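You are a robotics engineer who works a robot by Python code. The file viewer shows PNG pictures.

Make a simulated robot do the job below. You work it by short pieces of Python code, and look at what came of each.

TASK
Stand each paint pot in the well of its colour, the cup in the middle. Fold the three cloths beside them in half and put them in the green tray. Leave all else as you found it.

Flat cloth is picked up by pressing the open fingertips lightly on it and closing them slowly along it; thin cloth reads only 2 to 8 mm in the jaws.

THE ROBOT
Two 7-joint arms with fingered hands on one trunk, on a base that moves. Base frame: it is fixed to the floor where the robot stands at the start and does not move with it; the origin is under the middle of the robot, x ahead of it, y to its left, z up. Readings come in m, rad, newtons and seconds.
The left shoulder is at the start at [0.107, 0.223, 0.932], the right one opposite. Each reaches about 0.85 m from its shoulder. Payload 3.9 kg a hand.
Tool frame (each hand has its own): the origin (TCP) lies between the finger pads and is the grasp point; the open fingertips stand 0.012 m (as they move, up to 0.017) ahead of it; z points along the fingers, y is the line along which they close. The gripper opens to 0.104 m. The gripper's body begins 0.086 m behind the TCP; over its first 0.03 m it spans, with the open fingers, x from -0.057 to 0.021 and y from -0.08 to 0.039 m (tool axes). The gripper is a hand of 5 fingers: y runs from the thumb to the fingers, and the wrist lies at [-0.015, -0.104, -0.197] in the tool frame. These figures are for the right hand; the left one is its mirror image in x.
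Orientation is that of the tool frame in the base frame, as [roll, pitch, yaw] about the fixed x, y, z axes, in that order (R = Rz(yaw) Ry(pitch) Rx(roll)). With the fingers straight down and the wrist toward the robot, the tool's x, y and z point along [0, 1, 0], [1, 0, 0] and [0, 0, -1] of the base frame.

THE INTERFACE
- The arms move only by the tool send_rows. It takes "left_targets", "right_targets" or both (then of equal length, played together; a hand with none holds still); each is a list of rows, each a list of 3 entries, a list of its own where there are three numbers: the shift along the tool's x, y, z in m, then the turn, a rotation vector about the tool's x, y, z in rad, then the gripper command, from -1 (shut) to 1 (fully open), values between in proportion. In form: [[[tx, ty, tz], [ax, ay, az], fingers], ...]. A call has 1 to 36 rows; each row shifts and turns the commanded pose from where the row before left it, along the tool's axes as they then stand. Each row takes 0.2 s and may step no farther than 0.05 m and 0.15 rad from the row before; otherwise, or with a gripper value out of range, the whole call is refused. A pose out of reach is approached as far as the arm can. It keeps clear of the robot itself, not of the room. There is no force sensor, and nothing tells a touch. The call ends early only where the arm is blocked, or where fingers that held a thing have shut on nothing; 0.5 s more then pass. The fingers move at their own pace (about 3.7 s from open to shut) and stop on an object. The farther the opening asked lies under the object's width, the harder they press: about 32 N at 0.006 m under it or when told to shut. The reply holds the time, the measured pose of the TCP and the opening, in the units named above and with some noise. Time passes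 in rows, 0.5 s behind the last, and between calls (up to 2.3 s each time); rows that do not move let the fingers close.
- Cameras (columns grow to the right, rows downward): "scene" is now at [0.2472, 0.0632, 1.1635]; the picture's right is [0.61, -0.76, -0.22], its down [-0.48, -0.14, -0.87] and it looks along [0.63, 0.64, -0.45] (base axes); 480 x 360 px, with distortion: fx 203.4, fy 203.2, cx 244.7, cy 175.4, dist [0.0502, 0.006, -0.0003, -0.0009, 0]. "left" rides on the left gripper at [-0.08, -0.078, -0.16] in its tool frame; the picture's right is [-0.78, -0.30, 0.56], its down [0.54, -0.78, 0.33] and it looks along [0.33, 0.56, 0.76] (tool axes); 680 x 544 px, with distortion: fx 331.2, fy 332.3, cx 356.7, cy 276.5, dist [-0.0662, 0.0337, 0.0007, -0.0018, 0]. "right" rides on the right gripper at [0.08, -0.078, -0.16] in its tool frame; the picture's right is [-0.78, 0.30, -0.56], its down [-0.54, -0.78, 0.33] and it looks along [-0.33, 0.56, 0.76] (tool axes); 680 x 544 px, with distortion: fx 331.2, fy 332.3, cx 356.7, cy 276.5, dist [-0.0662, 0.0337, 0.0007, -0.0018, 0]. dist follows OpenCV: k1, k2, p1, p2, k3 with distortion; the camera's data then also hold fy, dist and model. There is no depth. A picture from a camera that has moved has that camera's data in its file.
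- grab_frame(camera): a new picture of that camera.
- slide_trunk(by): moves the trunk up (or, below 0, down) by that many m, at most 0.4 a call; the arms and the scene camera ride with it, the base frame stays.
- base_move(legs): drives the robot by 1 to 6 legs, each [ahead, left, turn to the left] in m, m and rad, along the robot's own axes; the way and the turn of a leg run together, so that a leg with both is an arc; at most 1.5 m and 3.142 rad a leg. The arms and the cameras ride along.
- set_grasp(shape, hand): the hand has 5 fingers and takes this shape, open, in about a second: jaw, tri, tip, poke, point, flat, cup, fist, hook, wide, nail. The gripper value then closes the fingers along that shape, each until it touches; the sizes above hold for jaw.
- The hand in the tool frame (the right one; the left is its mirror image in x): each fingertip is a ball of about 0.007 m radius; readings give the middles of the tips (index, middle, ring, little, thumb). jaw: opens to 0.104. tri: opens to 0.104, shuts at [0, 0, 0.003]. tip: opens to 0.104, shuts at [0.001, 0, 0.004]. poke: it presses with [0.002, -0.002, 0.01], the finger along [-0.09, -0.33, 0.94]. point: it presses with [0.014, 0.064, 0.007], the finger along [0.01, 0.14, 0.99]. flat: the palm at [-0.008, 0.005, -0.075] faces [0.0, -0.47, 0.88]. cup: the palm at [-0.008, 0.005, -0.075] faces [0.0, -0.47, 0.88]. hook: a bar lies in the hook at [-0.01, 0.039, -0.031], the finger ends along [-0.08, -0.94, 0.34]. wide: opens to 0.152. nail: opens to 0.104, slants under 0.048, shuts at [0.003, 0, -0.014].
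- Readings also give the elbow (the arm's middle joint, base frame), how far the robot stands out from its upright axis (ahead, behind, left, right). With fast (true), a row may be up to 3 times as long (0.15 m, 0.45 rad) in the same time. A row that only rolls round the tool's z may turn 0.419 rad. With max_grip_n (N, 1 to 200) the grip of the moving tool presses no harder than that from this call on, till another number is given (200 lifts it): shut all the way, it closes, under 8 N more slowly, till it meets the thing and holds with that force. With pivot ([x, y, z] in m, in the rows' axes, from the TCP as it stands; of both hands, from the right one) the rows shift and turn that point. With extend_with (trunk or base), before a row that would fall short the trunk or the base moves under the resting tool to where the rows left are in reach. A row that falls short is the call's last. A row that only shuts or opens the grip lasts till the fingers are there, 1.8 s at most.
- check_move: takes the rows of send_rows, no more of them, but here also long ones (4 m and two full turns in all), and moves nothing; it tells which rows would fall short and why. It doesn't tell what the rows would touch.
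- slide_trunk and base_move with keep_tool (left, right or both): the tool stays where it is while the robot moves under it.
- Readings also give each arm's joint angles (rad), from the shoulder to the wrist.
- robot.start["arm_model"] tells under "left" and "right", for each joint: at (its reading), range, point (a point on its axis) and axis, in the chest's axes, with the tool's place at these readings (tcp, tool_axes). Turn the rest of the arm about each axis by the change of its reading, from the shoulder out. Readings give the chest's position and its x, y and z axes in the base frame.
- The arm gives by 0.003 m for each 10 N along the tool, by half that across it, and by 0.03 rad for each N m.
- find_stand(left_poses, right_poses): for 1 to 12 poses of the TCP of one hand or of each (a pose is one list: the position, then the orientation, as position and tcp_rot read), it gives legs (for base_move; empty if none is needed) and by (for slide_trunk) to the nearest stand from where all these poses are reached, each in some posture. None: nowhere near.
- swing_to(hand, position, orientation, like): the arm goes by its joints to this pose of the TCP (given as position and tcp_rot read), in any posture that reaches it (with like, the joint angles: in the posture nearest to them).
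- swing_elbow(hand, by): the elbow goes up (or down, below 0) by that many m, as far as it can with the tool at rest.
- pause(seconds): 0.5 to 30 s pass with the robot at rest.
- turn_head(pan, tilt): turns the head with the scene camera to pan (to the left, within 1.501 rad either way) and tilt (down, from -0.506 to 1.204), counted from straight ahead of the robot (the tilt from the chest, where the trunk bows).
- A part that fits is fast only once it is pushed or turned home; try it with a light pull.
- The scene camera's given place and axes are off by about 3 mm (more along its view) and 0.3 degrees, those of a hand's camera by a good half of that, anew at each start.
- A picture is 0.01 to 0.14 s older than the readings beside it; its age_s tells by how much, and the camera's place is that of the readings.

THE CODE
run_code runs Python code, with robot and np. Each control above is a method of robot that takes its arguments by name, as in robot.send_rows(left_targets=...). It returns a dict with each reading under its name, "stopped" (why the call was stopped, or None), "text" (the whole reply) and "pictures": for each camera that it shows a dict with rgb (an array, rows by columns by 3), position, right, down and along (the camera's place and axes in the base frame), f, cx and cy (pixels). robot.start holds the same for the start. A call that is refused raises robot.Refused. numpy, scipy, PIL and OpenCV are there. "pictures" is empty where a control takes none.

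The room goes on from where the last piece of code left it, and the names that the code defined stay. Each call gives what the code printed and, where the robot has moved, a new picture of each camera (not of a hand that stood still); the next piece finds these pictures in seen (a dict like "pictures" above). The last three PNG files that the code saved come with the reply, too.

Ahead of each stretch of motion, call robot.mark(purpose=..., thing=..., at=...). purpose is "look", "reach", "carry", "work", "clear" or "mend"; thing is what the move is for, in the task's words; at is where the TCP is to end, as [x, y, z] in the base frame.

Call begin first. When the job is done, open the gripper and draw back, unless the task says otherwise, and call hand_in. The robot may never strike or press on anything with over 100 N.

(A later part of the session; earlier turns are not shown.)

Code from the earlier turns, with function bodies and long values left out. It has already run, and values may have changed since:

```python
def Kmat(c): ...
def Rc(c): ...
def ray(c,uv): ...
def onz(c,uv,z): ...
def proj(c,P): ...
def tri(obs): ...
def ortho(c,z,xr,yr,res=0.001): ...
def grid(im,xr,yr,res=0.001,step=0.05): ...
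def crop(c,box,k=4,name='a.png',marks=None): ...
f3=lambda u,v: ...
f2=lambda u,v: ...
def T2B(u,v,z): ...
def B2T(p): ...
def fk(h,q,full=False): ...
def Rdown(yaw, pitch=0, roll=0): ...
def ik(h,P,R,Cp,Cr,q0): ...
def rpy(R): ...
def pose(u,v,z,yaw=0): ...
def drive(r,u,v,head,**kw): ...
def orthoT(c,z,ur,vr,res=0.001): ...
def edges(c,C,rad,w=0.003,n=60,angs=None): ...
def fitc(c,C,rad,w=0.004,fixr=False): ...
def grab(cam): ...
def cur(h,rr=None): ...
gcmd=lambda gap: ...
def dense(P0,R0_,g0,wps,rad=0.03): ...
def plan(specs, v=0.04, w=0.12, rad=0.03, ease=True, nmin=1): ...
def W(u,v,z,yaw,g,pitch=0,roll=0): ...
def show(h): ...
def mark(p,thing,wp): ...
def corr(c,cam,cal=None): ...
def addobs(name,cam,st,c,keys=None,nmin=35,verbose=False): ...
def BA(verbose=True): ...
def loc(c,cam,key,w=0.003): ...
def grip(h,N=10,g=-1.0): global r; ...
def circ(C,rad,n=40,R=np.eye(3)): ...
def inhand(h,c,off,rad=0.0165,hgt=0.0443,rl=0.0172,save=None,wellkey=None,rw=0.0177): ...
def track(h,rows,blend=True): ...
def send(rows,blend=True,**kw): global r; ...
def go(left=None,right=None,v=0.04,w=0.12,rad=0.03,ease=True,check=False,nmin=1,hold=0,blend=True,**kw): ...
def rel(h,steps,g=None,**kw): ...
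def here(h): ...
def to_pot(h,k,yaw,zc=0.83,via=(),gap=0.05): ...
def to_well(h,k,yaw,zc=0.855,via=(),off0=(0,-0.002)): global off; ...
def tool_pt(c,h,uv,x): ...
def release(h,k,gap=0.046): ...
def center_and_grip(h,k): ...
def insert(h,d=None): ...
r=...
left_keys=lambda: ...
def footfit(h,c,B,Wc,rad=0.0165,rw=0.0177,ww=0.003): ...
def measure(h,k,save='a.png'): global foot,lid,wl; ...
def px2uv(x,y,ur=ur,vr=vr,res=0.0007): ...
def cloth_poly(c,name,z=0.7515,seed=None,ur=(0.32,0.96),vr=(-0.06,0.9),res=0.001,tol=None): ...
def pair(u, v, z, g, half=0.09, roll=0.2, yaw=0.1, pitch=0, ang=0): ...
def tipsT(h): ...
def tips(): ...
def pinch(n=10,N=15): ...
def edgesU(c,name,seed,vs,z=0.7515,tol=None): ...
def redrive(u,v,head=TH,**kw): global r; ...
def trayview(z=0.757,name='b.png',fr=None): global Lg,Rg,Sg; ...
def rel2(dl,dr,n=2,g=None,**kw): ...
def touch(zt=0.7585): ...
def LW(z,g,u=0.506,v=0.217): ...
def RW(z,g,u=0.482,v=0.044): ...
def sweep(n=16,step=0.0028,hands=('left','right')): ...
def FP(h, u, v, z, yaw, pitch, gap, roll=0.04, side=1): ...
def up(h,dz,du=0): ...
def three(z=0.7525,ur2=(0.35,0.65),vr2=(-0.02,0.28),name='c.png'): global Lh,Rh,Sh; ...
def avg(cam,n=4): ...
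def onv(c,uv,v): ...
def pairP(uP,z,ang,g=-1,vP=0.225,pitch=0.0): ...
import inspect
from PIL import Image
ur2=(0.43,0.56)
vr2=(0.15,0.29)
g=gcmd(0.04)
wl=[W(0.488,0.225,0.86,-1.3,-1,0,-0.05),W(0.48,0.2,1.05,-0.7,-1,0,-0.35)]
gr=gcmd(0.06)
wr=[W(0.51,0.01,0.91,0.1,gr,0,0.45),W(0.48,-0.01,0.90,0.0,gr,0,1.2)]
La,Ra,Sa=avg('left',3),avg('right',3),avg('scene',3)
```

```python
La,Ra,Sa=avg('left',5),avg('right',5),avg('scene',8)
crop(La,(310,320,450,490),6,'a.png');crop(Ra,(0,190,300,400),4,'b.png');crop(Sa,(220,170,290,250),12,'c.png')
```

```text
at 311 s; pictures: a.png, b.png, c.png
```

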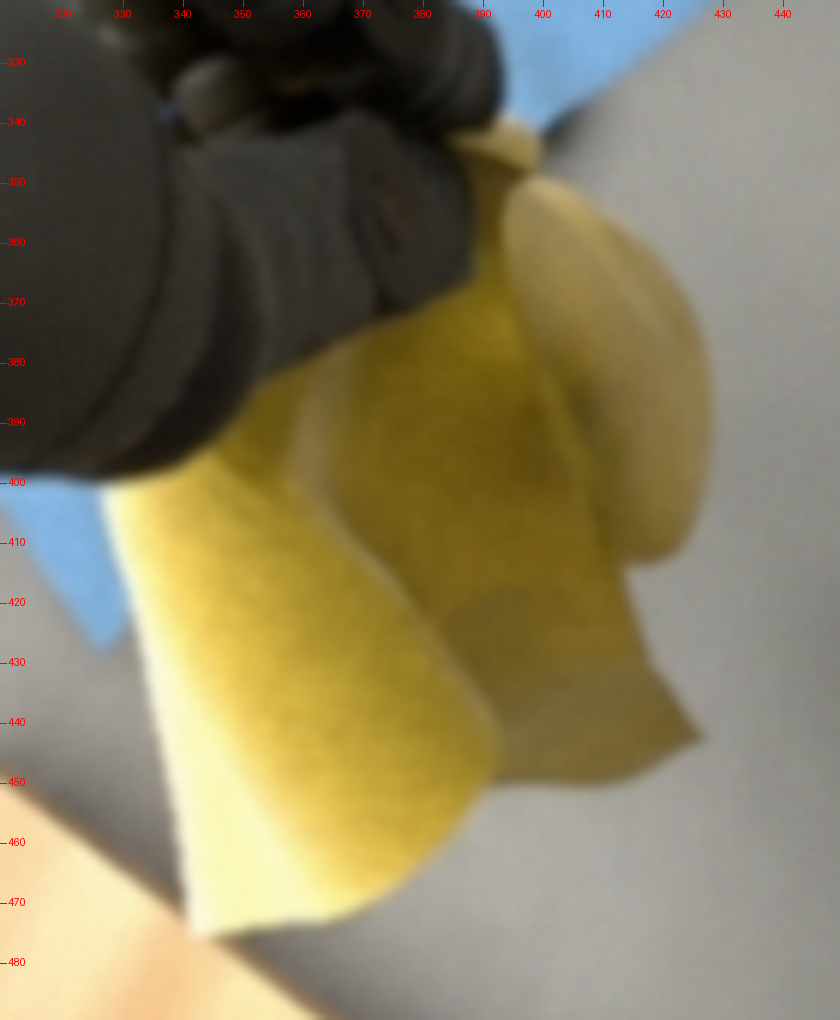

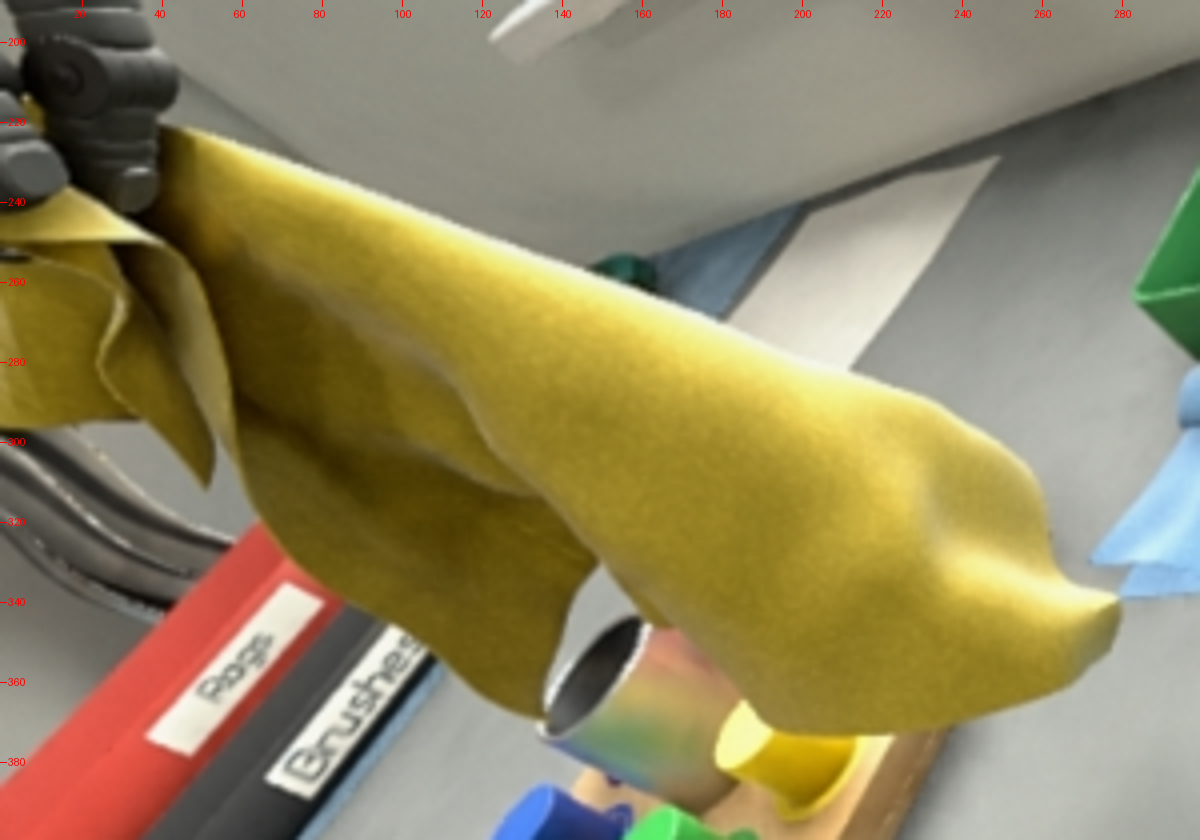

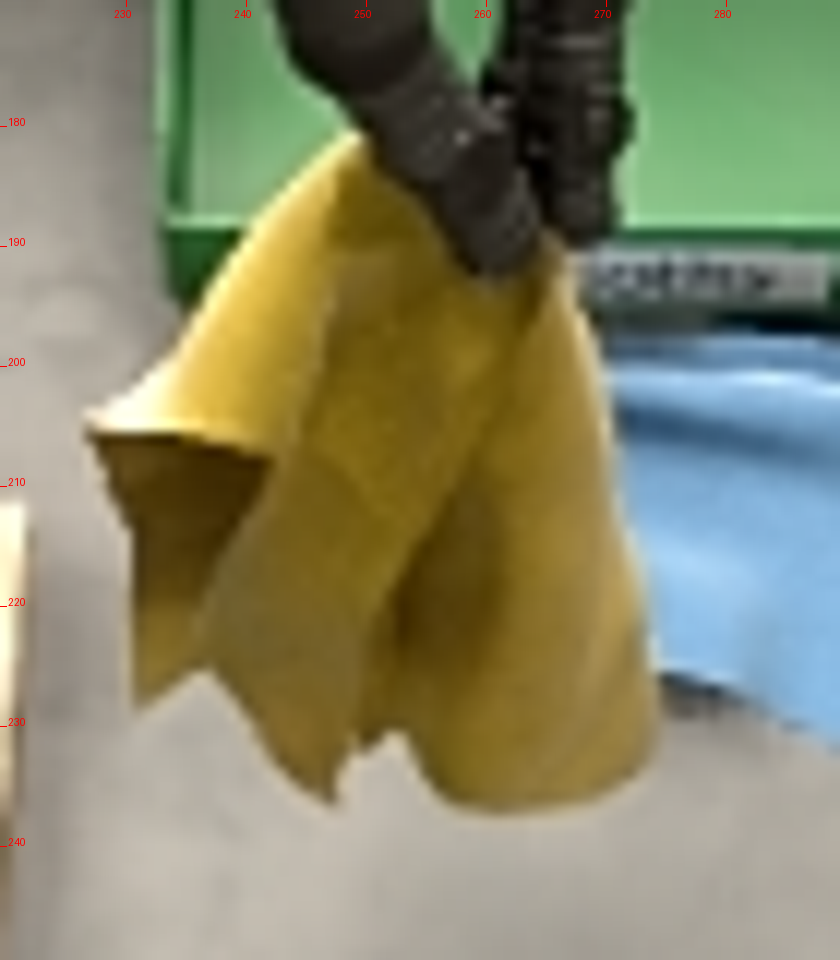

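```python
F_={'K1':[(La,(427,443)),(Ra,(135,369)),(Sa,(247.3,236.5))],
'K2':[(Ra,(51,311)),(Sa,(231,229))],
'e1':[(La,(418,430)),(Ra,(110,355)),(Sa,(249.5,228))],
'e2':[(La,(409,410)),(Ra,(70,328)),(Sa,(252,215))],
'horn':[(La,(400,345)),(Sa,(265.5,189.5))],
'lip':[(La,(343,475)),(Sa,(227,205))],
'lobe':[(La,(420,413)),(Ra,(200,372)),(Sa,(262,237))],}
for k,o in F_.items():
    P,e=tri([(c,np.array(uv,float)) for c,uv in o]);print(k,B2T(P),e)
def epi(c1,uv,c2,zs):
    return [tuple(np.round(proj(c2,onz(c1,np.array(uv,float),z)),1)) for z in zs]
def curve3(c1,uvs,c2,poly2,zr=(0.78,1.06)):
    # points of c1 matched to a polyline in c2
    poly2=np.array(poly2,float);dd=np.vstack([np.linspace(a,b,40) for a,b in zip(poly2[:-1],poly2[1:])]);out=[]
    for uv in uvs:
        d=ray(c1,np.array(uv,float));ts=np.linspace(0.08,0.8,1500);P=c1['position']+ts[:,None]*d
        q=proj(c2,P);e=np.linalg.norm(q[:,None]-dd[None],axis=2).min(1);k=e.argmin();out.append((*B2T(P[k]),e[k]))
    return np.array(out)
print(curve3(Ra,[(135,369),(120,364),(105,351),(85,340),(68,324),(59,300),(55,275),(45,255)],Sa,[(247.3,236.5),(248,233),(249.3,229),(250,221),(254,213),(259,205),(263,197)]))
print(curve3(Ra,[(135,369),(137,355),(141,340),(149,330)],Sa,[(247.3,236.5),(243,233),(240,228),(236.5,224.5),(237.5,218),(241,211)]))
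print(curve3(Ra,[(135,369),(137,355),(141,340),(149,330)],La,[(427,443),(412,450),(392,450)]))
```

```text
K1 [0.4405 0.2281 0.9072] [1.4, 1.0, 0.2]
K2 [0.4408 0.2613 0.9785] [19.7, 8.5]
e1 [0.4453 0.2237 0.9351] [2.6, 4.6, 0.9]
e2 [0.4512 0.2179 0.9759] [4.4, 8.3, 2.0]
horn [0.4583 0.1963 1.0596] [0.4, 0.1]
lip [0.4685 0.2724 0.9946] [0.8, 0.2]
lobe [0.4618 0.198  0.8628] [7.8, 0.4, 3.0]
[[0.4414 0.2284 0.907  0.0694]
 [0.4393 0.2277 0.9211 0.0907]
 [0.4427 0.2241 0.9393 0.0927]
 [0.4431 0.2239 0.9576 0.0557]
 [0.4475 0.2209 0.9759 0.113 ]
 [0.4582 0.2105 0.9937 0.1146]
 [0.4704 0.2007 1.0085 0.1114]
 [0.4779 0.1964 1.0223 3.5876]]
[[0.4414 0.2288 0.9068 0.0334]
 [0.4547 0.2416 0.9087 0.0589]
 [0.4707 0.2543 0.9102 0.085 ]
 [0.4828 0.2529 0.9101 0.0201]]
[[ 0.4416  0.2306  0.9062  0.1962]
 [ 0.4549  0.2434  0.9081  0.2858]
 [ 0.4696  0.248   0.9122  8.9171]
 [ 0.4815  0.247   0.9119 22.8949]]
at 311 s; pictures: none, as the robot has not moved
```

```python
print(B2T(tri([(La,np.array([343,475.])),(Sa,np.array([227,205.])),(Ra,np.array([51,311.]))])[0]),tri([(La,np.array([343,475.])),(Sa,np.array([227,205.])),(Ra,np.array([51,311.]))])[1])
print([j['range'] for j in robot.start['arm_model']['right']['joints']] if 'joints' in robot.start['arm_model']['right'] else robot.start['arm_model']['right'])
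wl=[W(0.53,0.2,1.07,-0.05,-1,0,-0.35)]
wr=[W(0.474,0.125,0.945,-0.15,gcmd(0.04),0,1.5)]
mark('mend','yellow cloth',wr[-1])
go(left=wl,right=wr,v=0.02,w=0.07,hold=2)
La,Ra,Sa=avg('left',3),avg('right',3),avg('scene',5)
```

```text
[0.466  0.2733 0.9887] [6.3, 2.6, 10.4]
{'at': [2.4274, 0.30404, -1.41494, 1.79891, -1.67569, 1.71112, -1.6647], 'range': [[-1.15192, 2.96706], [-0.40143, 2.56563], [-2.56563, 2.56563], [0.03491, 2.51327], [-2.86234, 2.86234], [-2.00713, 2.00713], [-3.00197, 3.00197]], 'point': [[0.0382, -0.1555, -0.0001], [0.0383, -0.225, -0.0003], [0.0996, -0.2546, 0.0706], [0.2441, -0.3046, 0.2427], [0.25, -0.2108, 0.2732], [0.2361, -0.0082, 0.3052], [0.2823, -0.0081, 0.2754]], 'axis': [[0.0007, -1.0, -0.002], [0.7569, 0.0019, -0.6536], [0.6238, -0.3004, 0.7216], [-0.778, -0.1499, 0.6101], [-0.0679, 0.9855, 0.1556], [-0.5397, 0.0949, -0.8365], [0.8404, 0.0016, -0.542]], 'slides': [False, False, False, False, False, False, False], 'tcp': [0.4021, 0.0072, 0.1562], 'tool_axes': [[-0.0008, 1.0, 0.0018], [0.9386, 0.0001, 0.345], [0.345, 0.0019, -0.9386]]}
left t 314.0 uvz [0.5294 0.201  1.0696] rot [-0.339 -0.074 -0.037] gap 0.0 q [ 2.46  0.37 -2.03  2.1   1.43 -0.85  1.91] elb [0.37 0.56 1.36] stop None
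right t 314.0 uvz [0.4736 0.1253 0.946 ] rot [1.497 0.209 0.046] gap 0.0395 q [-0.28  0.28  0.14  2.35 -1.78  0.82 -2.5 ] elb [ 0.06 -0.08  0.84] stop None
at 315 s; pictures: scene, right, left
```

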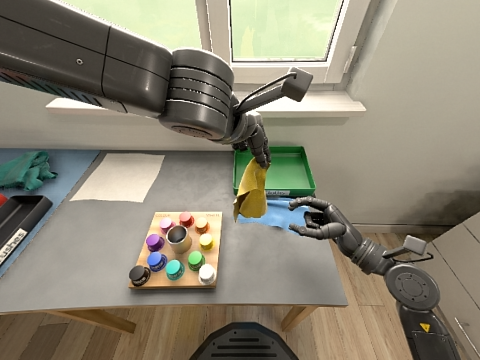

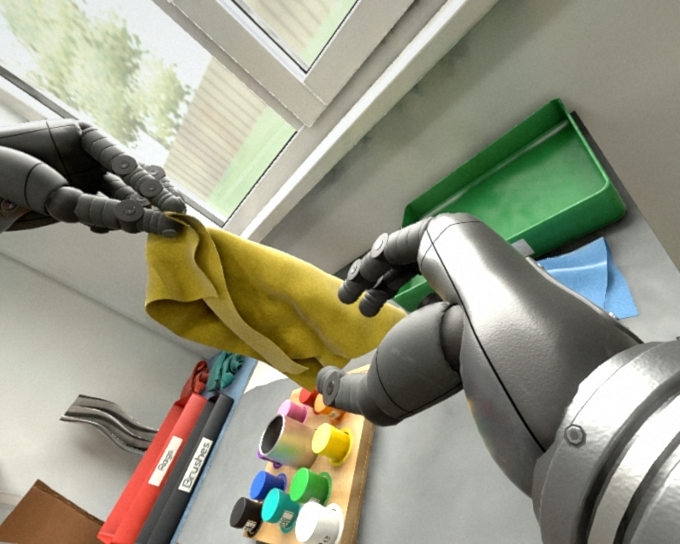

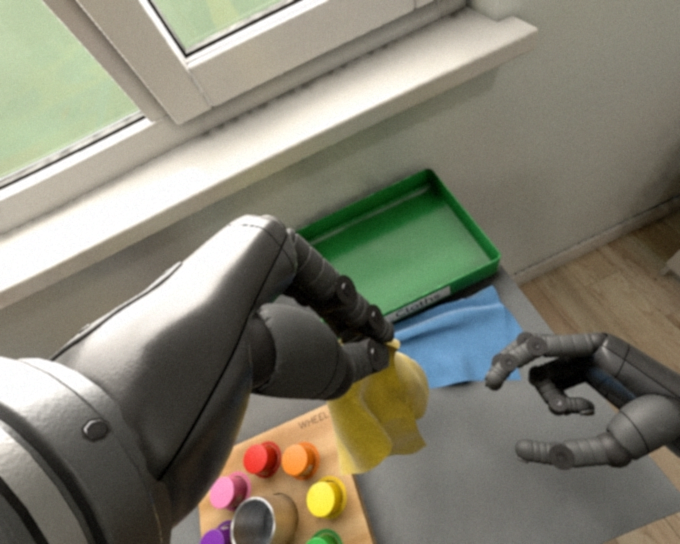

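```python
crop(La,(310,320,450,490),6,'a.png');crop(Ra,(130,200,420,410),4,'b.png');crop(Sa,(220,150,290,230),12,'c.png')
```

```text
at 315 s; pictures: a.png, b.png, c.png
```

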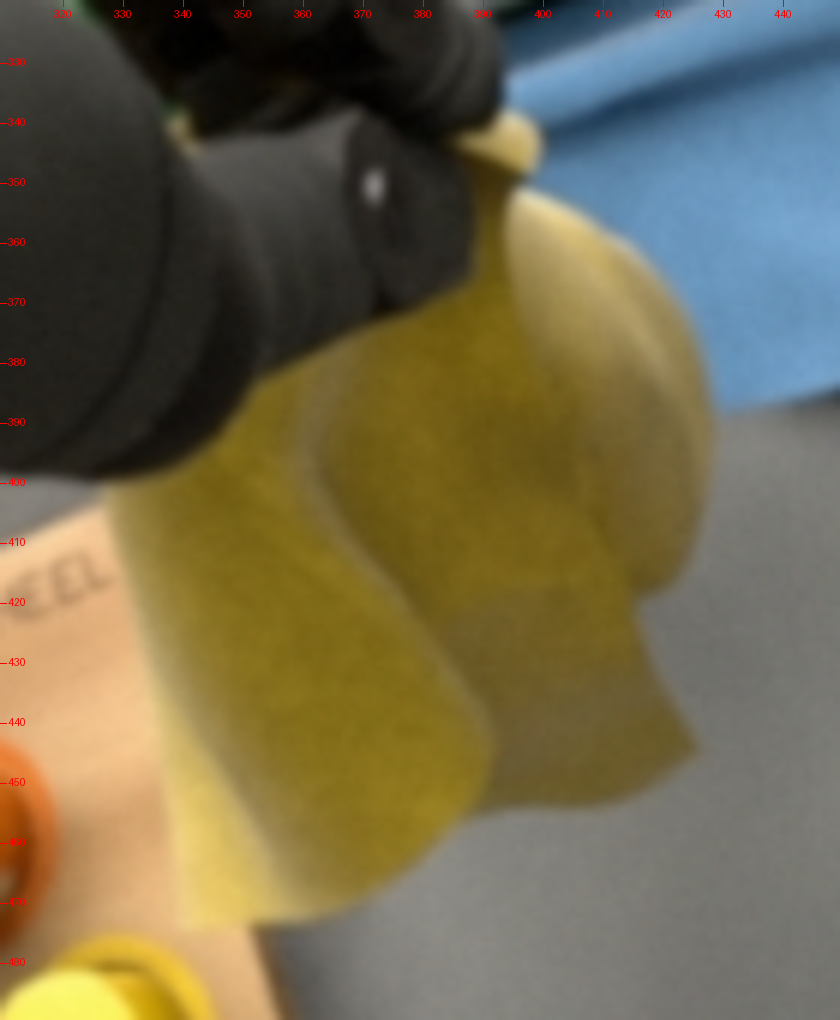

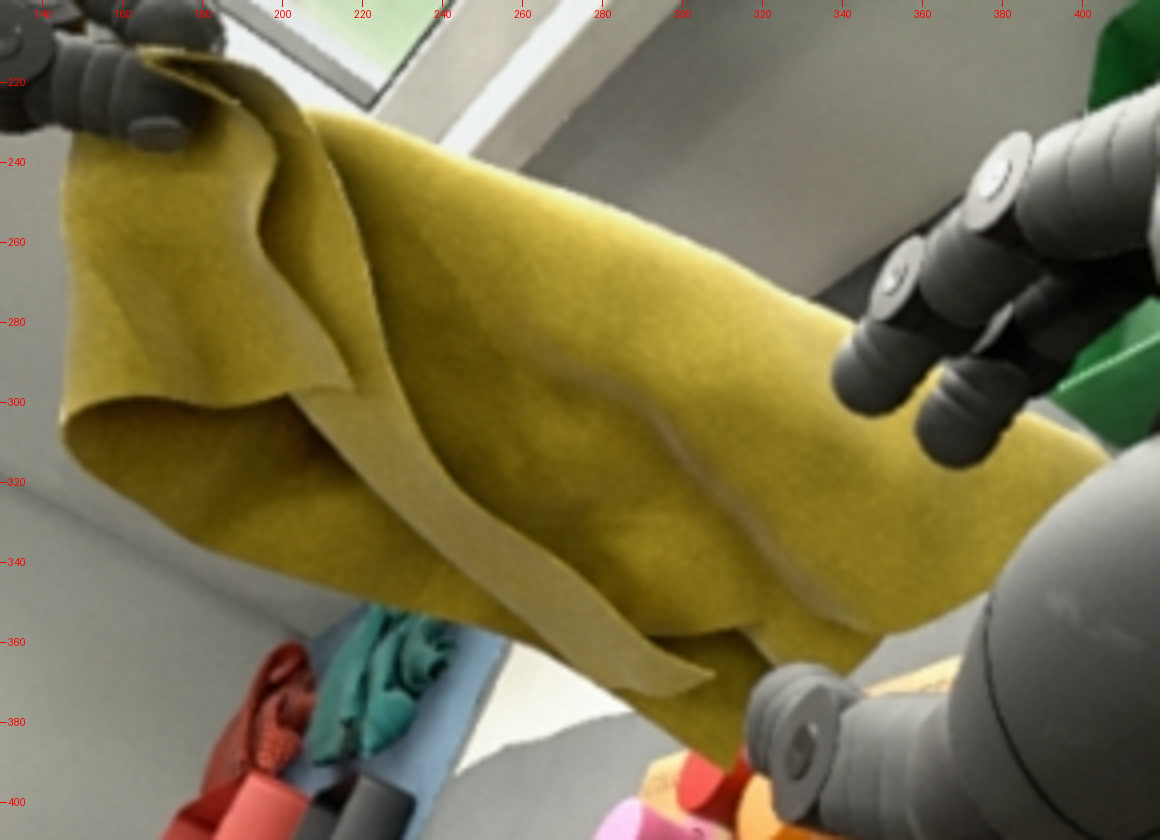

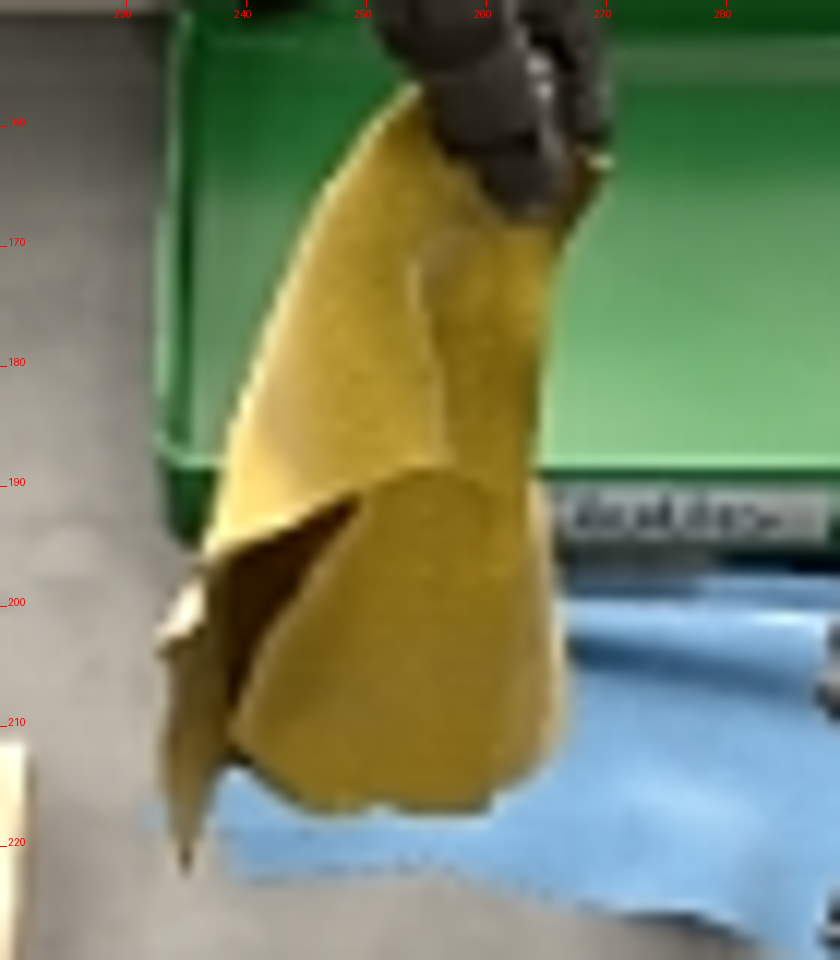

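```python
P,e=tri([(La,np.array([426,444.5])),(Ra,np.array([307.5,368.5]))]);print(B2T(P),e,proj(Sa,P))
print(curve3(La,[(426,444),(420,435),(416,425),(412,412)],Ra,[(307.5,368.5),(292,359),(275,342),(245,320),(228,295),(218,255)]))
print(curve3(La,[(426,444),(414,452),(405,454),(392,455)],Ra,[(307.5,368.5),(293,373),(285,370),(262,357),(230,328),(203,299)]))
print(curve3(Ra,[(292,359),(275,342),(245,320),(228,295)],Sa,[(261,217),(262,205),(263,195),(264,180)]))
```

```text
[0.4804 0.1987 0.9274] [0.3, 0.4] [259.9023 216.8258]
[[0.48   0.1979 0.9386 0.0595]
 [0.4855 0.1984 0.9614 0.1199]
 [0.4891 0.1967 0.9913 0.2146]
 [0.4956 0.1949 1.0054 0.1365]]
[[0.4754 0.1955 0.9921 0.1524]
 [0.4759 0.2072 0.9678 0.0703]
 [0.4781 0.2152 0.9571 0.1811]
 [0.4837 0.2285 0.9316 0.2309]]
[[0.4793 0.1963 0.9433 0.0623]
 [0.4841 0.1962 0.9607 0.1358]
 [0.4869 0.196  0.9875 0.0795]
 [0.496  0.195  1.0064 0.1262]]
at 315 s; pictures: none, as the robot has not moved
```

```python
wr=[W(0.481,0.17,0.950,-0.08,gcmd(0.036),0,1.5),W(0.481,0.2155,0.950,-0.05,gcmd(0.032),0,1.5)]
mark('mend','yellow cloth',wr[-1])
go(right=wr,v=0.02,w=0.07,rad=0.02)
send({'right_targets':[[[0,0,0],[0,0,0],-1]]},False,max_grip_n=20)
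La,Ra,Sa=avg('left',2),avg('right',2),avg('scene',3)
crop(La,(310,320,520,500),5,'a.png');crop(Ra,(130,200,420,410),4,'b.png')
```

```text
right t 317.0 uvz [0.4811 0.2159 0.9507] rot [1.499 0.208 0.144] gap 0.0328 q [-0.13  0.23 -0.16  2.32 -2.07  0.77 -2.34] elb [ 0.11 -0.06  0.82] stop None
right t 320.6 uvz [0.4809 0.2157 0.9506] rot [1.502 0.208 0.144] gap 0.0 q [-0.13  0.23 -0.16  2.32 -2.07  0.77 -2.34] elb [ 0.1  -0.06  0.82] stop None
at 321 s; pictures: scene, right, a.png, b.png
```

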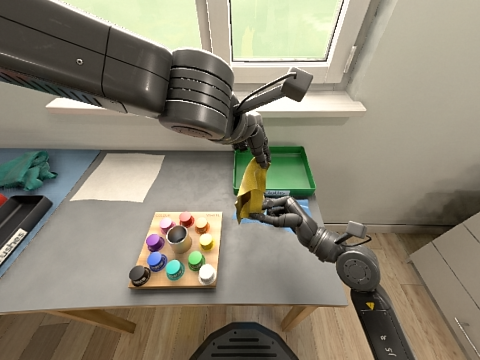

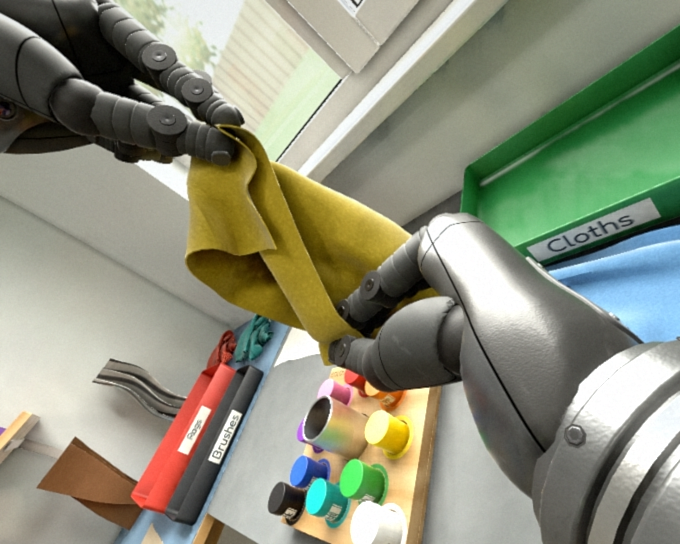

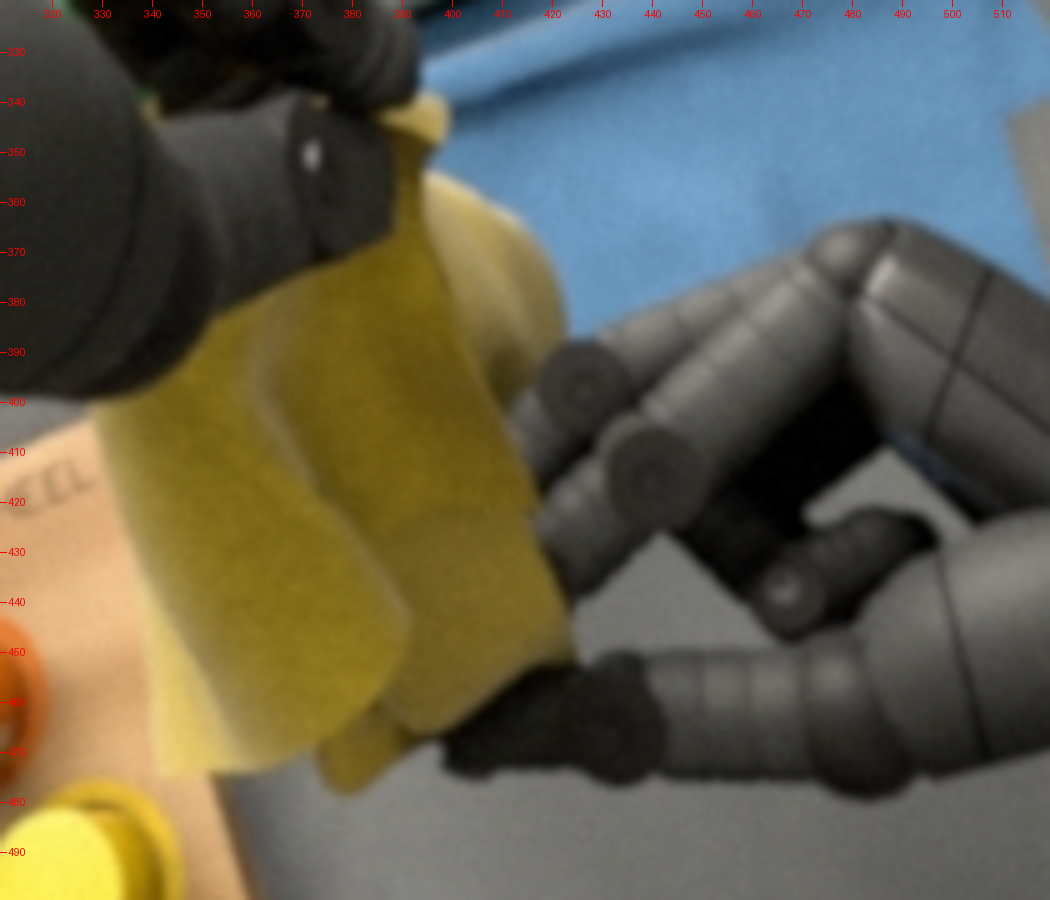

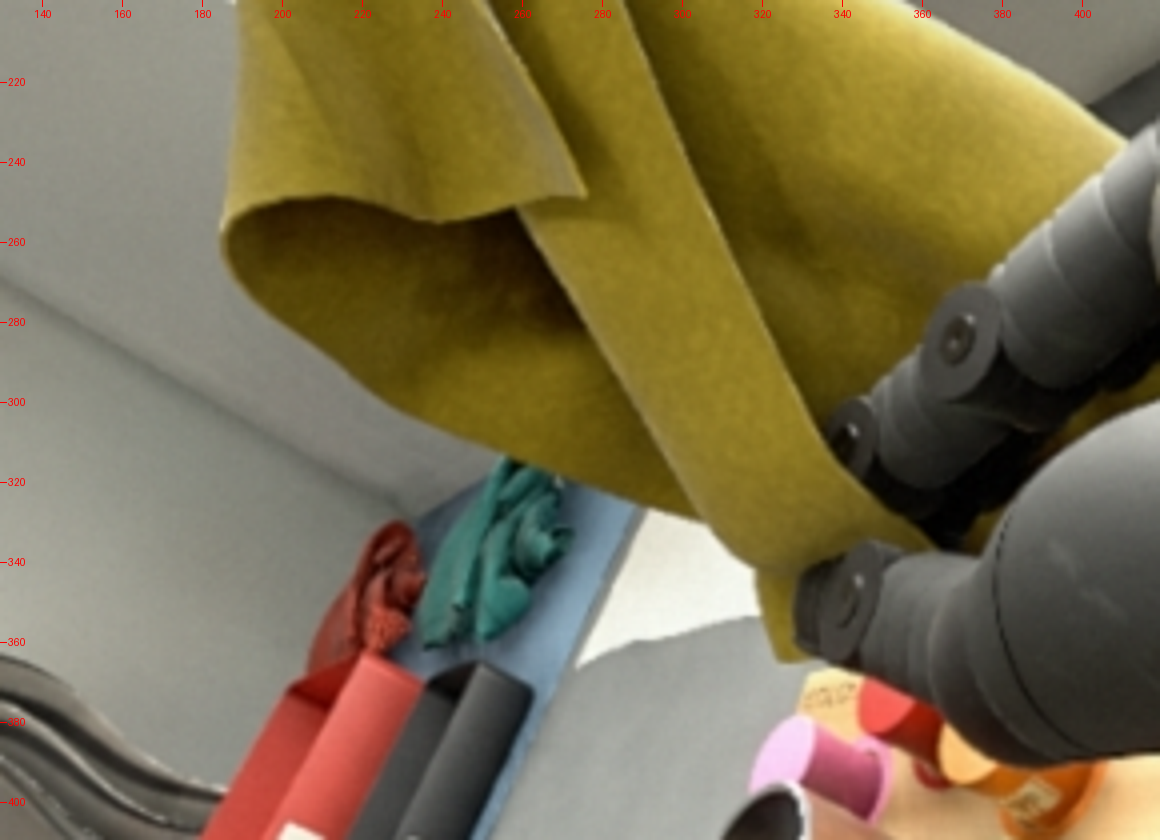

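```python
for zr,ro,pi in ((1.10,0.3,0),(1.10,0.5,0),(1.10,0.3,0.4),(1.08,0.3,0.3)):
    wr=[W(0.50,0.125,1.03,0.1,-1,pi/2,0.95),W(0.52,0.125,zr,0.2,-1,pi,ro)]
    wl=[W(0.52,0.24,1.06,-0.05,-1,0,-0.7),W(0.52,0.225,zr-0.075,0.0,-1,0,-1.1)]
    print(zr,ro,pi,go(left=wl,right=wr,check=True))
```

```text
12 every row is in reach
left 
1.1 0.3 0 True
11 every row is in reach
left 
1.1 0.5 0 True
12 every row is in reach
left 
1.1 0.3 0.4 True
12 every row is in reach
left 
1.08 0.3 0.3 True
at 321 s; pictures: scene
```

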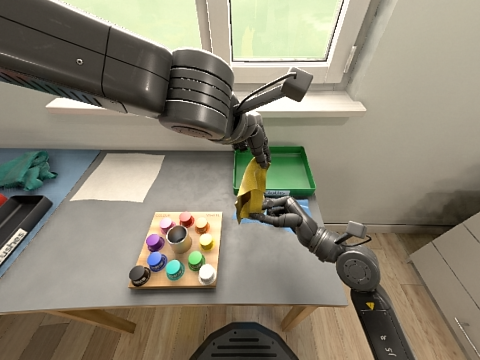

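```python
wr=[W(0.50,0.13,1.03,0.1,-1,0,0.95),W(0.52,0.13,1.10,0.15,-1,0,0.3)]
wl=[W(0.52,0.235,1.06,-0.05,-1,0,-0.7),W(0.52,0.22,1.02,0.0,-1,0,-1.15)]
mark('mend','yellow cloth',wr[-1])
go(left=wl,right=wr,v=0.018,w=0.1,rad=0.04)
send({'left_targets':[[[0,0,0],[0,0,0],gcmd(0.04)]]},False)
wl=[W(0.515,0.275,1.01,0.0,gcmd(0.04),0,-1.25),W(0.50,0.30,0.93,0.0,gcmd(0.04),0,-1.45)]
go(left=wl,v=0.02,w=0.1,rad=0.03,hold=3)
La,Ra,Sa=avg('left',3),avg('right',3),avg('scene',5)
```

```text
left t 324.1 uvz [0.5201 0.2197 1.0219] rot [-1.15  -0.197  0.124] gap 0.0 q [ 1.61  0.89 -1.75  2.36  0.23 -0.61  2.64] elb [0.37 0.7  1.13] stop None
right t 324.1 uvz [0.5206 0.1311 1.0978] rot [0.291 0.063 0.159] gap 0.0 q [ 1.37  0.68 -0.67  2.22 -1.87  1.81 -1.93] elb [ 0.4  -0.18  1.08] stop None
left t 326.4 uvz [0.5201 0.2206 1.0199] rot [-1.141 -0.195  0.124] gap 0.0405 q [ 1.62  0.89 -1.75  2.36  0.24 -0.62  2.63] elb [0.37 0.7  1.13] stop None
left t 330.4 uvz [0.4993 0.3001 0.93  ] rot [-1.449 -0.21   0.183] gap 0.0405 q [ 0.38  1.04 -0.88  2.2  -0.22 -0.05  2.59] elb [0.21 0.74 0.97] stop None
at 339 s; pictures: scene, right, left
```

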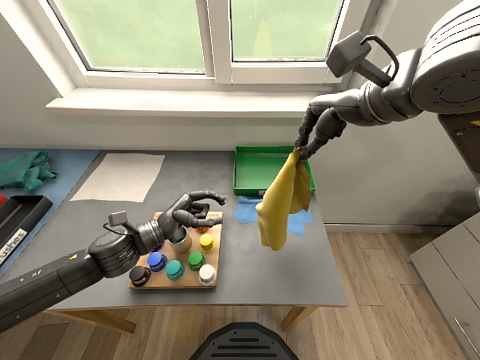

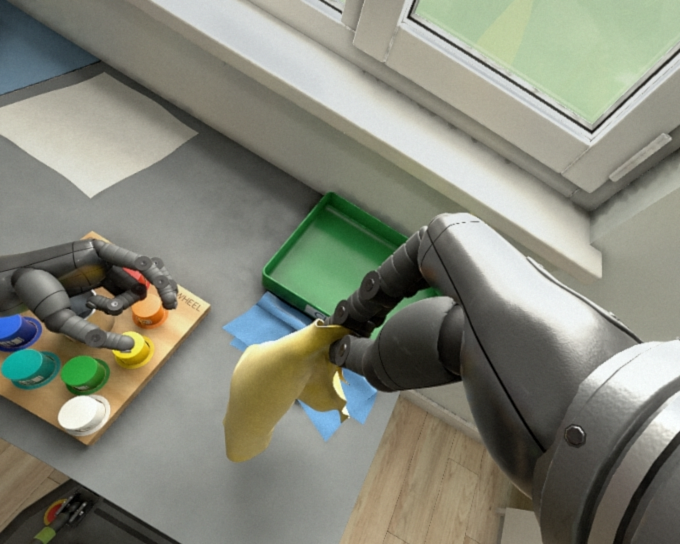

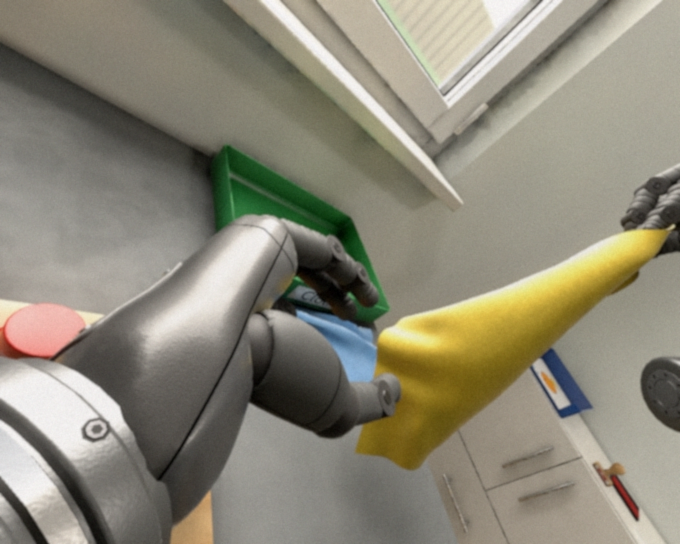

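```python
La,Ra,Sa=avg('left',3),avg('right',5),avg('scene',8)
crop(La,(340,200,680,480),3,'a.png');crop(Ra,(210,300,380,475),6,'b.png');crop(Sa,(245,135,325,260),9,'c.png')
```

```text
at 354 s; pictures: a.png, b.png, c.png
```

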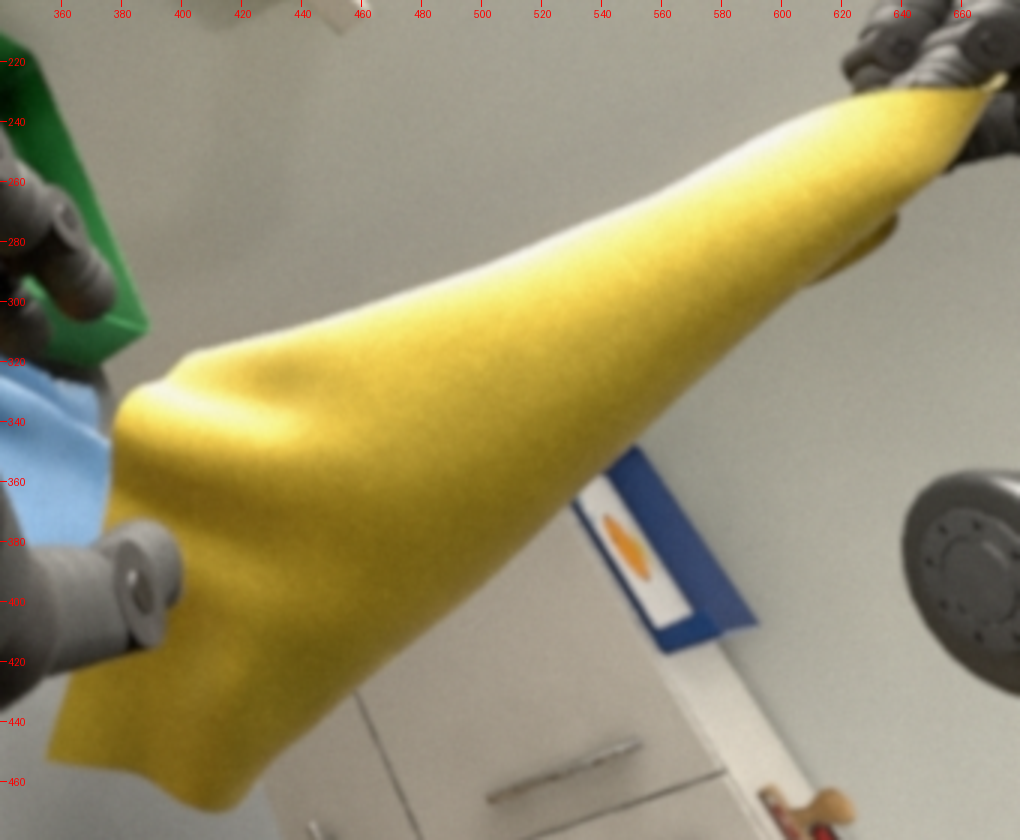

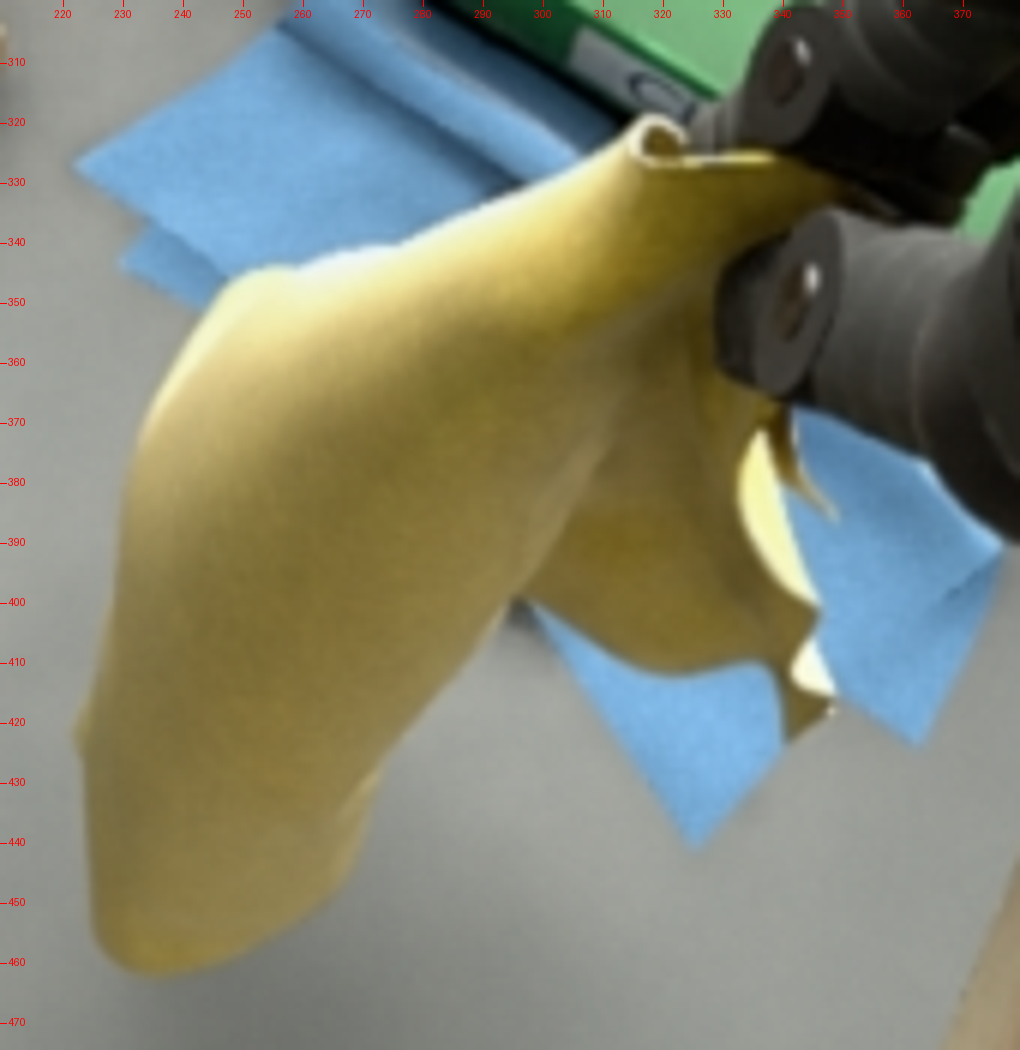

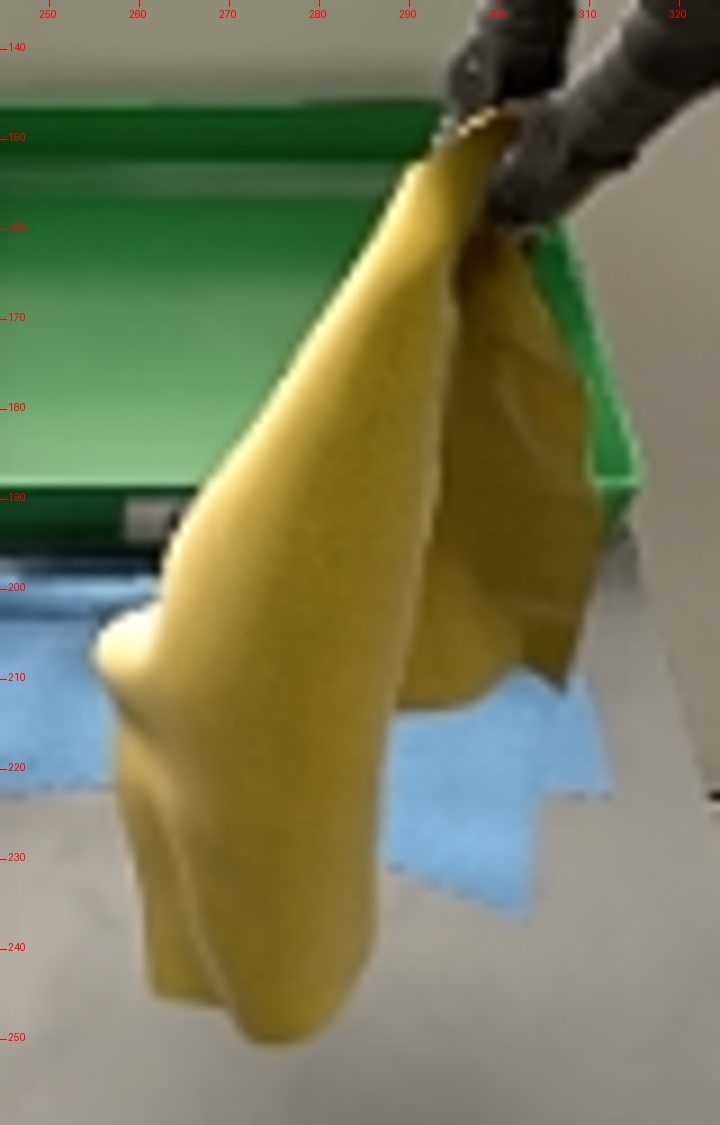

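```python
for yaw,ro in ((1.3,-0.5),(1.5,-0.5),(1.3,-0.7)):
    print(yaw,ro,go(right=[W(0.53,0.13,1.11,yaw,-1,0,ro)],check=True))
wr=[W(0.53,0.13,1.11,1.35,-1,0,-0.55)]
mark('mend','yellow cloth',wr[-1])
go(right=wr,v=0.02,w=0.09,hold=5)
La,Ra,Sa=avg('left',2),avg('right',2),avg('scene',4)
crop(La,(340,200,680,480),3,'a.png');crop(Sa,(235,125,325,260),8,'c.png')
```

```text
13 right hand would fall short: row 11, 12 (row 11: joint 7 at its end (1 is at the shoulder); short by 0.001 m and 0.052 rad; another posture of the arm reaches the last pose; with extend_with the robot looks for a place from which the rows are in reach)
right 
1.3 -0.5 False
15 right hand would fall short: row 11, 12, 13, 14 (row 11: joint 7 at its end (1 is at the shoulder); short by 0.002 m and 0.07 rad; another posture of the arm reaches the last pose; with extend_with the robot looks for a place from which the rows are in reach)
right 
1.5 -0.5 False
14 every row is in reach
right 
1.3 -0.7 True
23 right hand would fall short: row 16 (row 16: joint 7 at its end (1 is at the shoulder); short by 0.002 m and 0.105 rad; another posture of the arm reaches the last pose; with extend_with the robot looks for a place from which the rows are in reach)
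right 
Traceback (most recent call last):
  File "code114", line 5, in <module>
    go(right=wr,v=0.02,w=0.09,hold=5)
    ~~^^^^^^^^^^^^^^^^^^^^^^^^^^^^^^^
  File "code26", line 28, in go
    if not check: raise RuntimeError('not in reach')
                  ^^^^^^^^^^^^^^^^^^^^^^^^^^^^^^^^^^
RuntimeError: not in reach
at 359 s; pictures: scene
```

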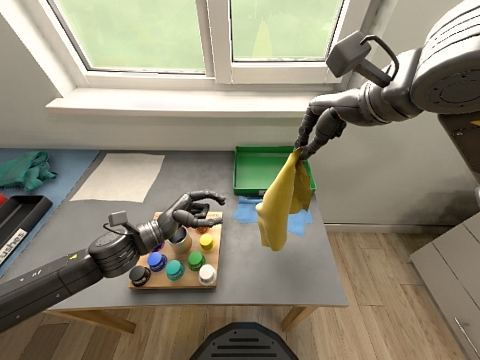

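```python
back=W(0.55,0.04,1.03,0.15,-1,0,0.1)
for u_,z_,yaw,ro,pi in ((0.53,1.11,1.0,-0.6,0),(0.53,1.11,1.3,-0.7,0),(0.53,1.11,1.3,-0.55,-0.25),(0.53,1.11,1.5,-0.5,-0.4),(0.53,1.11,1.3,-0.2,0),(0.53,1.11,1.6,0,-0.3),(0.58,1.11,1.3,-0.6,0),(0.53,1.11,1.3,-0.6,0.3)):
    print(u_,z_,yaw,ro,pi,go(right=[W(u_,0.13,z_,yaw,-1,pi,ro)],check=True,v=0.02,w=0.09),go(right=[W(u_,0.13,z_,yaw,-1,pi,ro),back],check=True,v=0.03,w=0.12,rad=0.001))
```

```text
15 every row is in reach
right 
21 every row is in reach
right 
0.53 1.11 1.0 -0.6 0 True True
18 every row is in reach
right 
26 every row is in reach
right 
0.53 1.11 1.3 -0.7 0 True True
19 right hand would fall short: row 16, 17, 18 (row 16: joint 7 at its end (1 is at the shoulder); short by 0.001 m and 0.07 rad; another posture of the arm reaches the last pose; with extend_with the robot looks for a place from which the rows are in reach)
right 
26 right hand would fall short: row 12, 13 (row 12: joint 7 at its end (1 is at the shoulder); short by 0.001 m and 0.105 rad; another posture of the arm reaches the last pose; with extend_with the robot looks for a place from which the rows are in reach)
right 
0.53 1.11 1.3 -0.55 -0.25 False False
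21 right hand would fall short: row 15, 16, 17, 18, 19, 20 (row 15: joint 7 at its end (1 is at the shoulder); short by 0.001 m and 0.087 rad; another posture of the arm reaches the last pose; with extend_with the robot looks for a place from which the rows are in reach)
right 
30 right hand would fall short: row 12, 13, 14, 15 (row 12: joint 7 at its end (1 is at the shoulder); short by 0.001 m and 0.122 rad; another posture of the arm reaches the last pose; with extend_with the robot looks for a place from which the rows are in reach)
right 
0.53 1.11 1.5 -0.5 -0.4 False False
16 right hand would fall short: row 14, 15 (row 14: joint 7 at its end (1 is at the shoulder); short by 0.001 m and 0.087 rad; another posture of the arm reaches the last pose; with extend_with the robot looks for a place from which the rows are in reach)
right 
22 right hand would fall short: row 10, 11 (row 10: joint 7 at its end (1 is at the shoulder); short by 0.001 m and 0.105 rad; another posture of the arm reaches the last pose; with extend_with the robot looks for a place from which the rows are in reach)
right 
0.53 1.11 1.3 -0.2 0 False False
19 right hand would fall short: row 13, 14, 15, 16, 17, 18 (row 13: joint 7 at its end (1 is at the shoulder); short by 0.003 m and 0.052 rad; another posture of the arm reaches the last pose; with extend_with the robot looks for a place from which the rows are in reach)
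right 
27 right hand would fall short: row 10, 11, 12, 13 (row 10: joint 7 at its end (1 is at the shoulder); short by 0.001 m and 0.087 rad; another posture of the arm reaches the last pose; with extend_with the robot looks for a place from which the rows are in reach)
right 
0.53 1.11 1.6 0 -0.3 False False
18 right hand would fall short: row 16 (row 16: joint 7 at its end (1 is at the shoulder); short by 0.003 m and 0.07 rad; another posture of the arm reaches the last pose; with extend_with the robot looks for a place from which the rows are in reach)
right 
25 right hand would fall short: row 12 (row 12: joint 7 at its end (1 is at the shoulder); short by 0.004 m and 0.07 rad; another posture of the arm reaches the last pose; with extend_with the robot looks for a place from which the rows are in reach)
right 
0.58 1.11 1.3 -0.6 0 False False
17 every row is in reach
right 
24 every row is in reach
right 
0.53 1.11 1.3 -0.6 0.3 True True
at 371 s; pictures: scene
```

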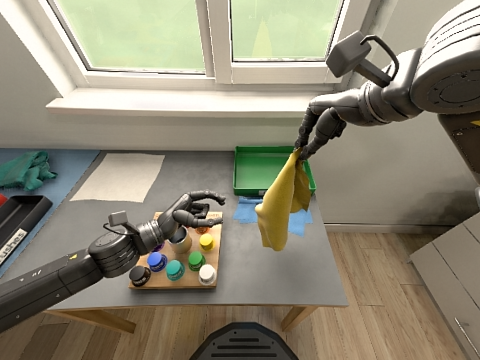

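```python
print(B2T(r['chest_position']) if 'chest_position' in r else [k for k in r], B2T(Sa['position']))
wr=[W(0.575,0.13,1.11,1.25,-1,0.15,-0.72)]
print(B2T(wr[0][0]+wr[0][1]@np.array([0.08,-0.078,-0.16])))
mark('mend','yellow cloth',wr[-1])
go(right=wr,v=0.02,w=0.08,hold=5)
La,Ra,Sa=avg('left',2),avg('right',2),avg('scene',4)
crop(La,(340,160,680,480),3,'a.png');crop(Sa,(225,115,325,260),7,'c.png')
```

```text
['stopped', 'text', 'time', 'left_position', 'left_tcp_rot', 'left_finger_gap', 'left_shape', 'left_fingertips', 'left_joint angles', 'left_elbow', 'right_position', 'right_tcp_rot', 'right_finger_gap', 'right_shape', 'right_fingertips', 'right_joint angles', 'right_elbow', "left joints allow a turn about the tool's z of", 'trunk travel left (down, up)', 'robot x, y, heading', 'stands out', 'chest position', 'chest axes', 'head pan, tilt', 'pictures'] [0.2236 0.2365 1.3515]
[0.3903 0.0995 1.1651]
right t 377.5 uvz [0.5751 0.1301 1.1106] rot [-0.683 -0.288  1.299] gap 0.0 q [ 2.02  0.96 -1.56  2.28 -2.    0.95 -3.01] elb [ 0.34 -0.24  1.21] stop None
at 378 s; pictures: scene, right, a.png, c.png
```

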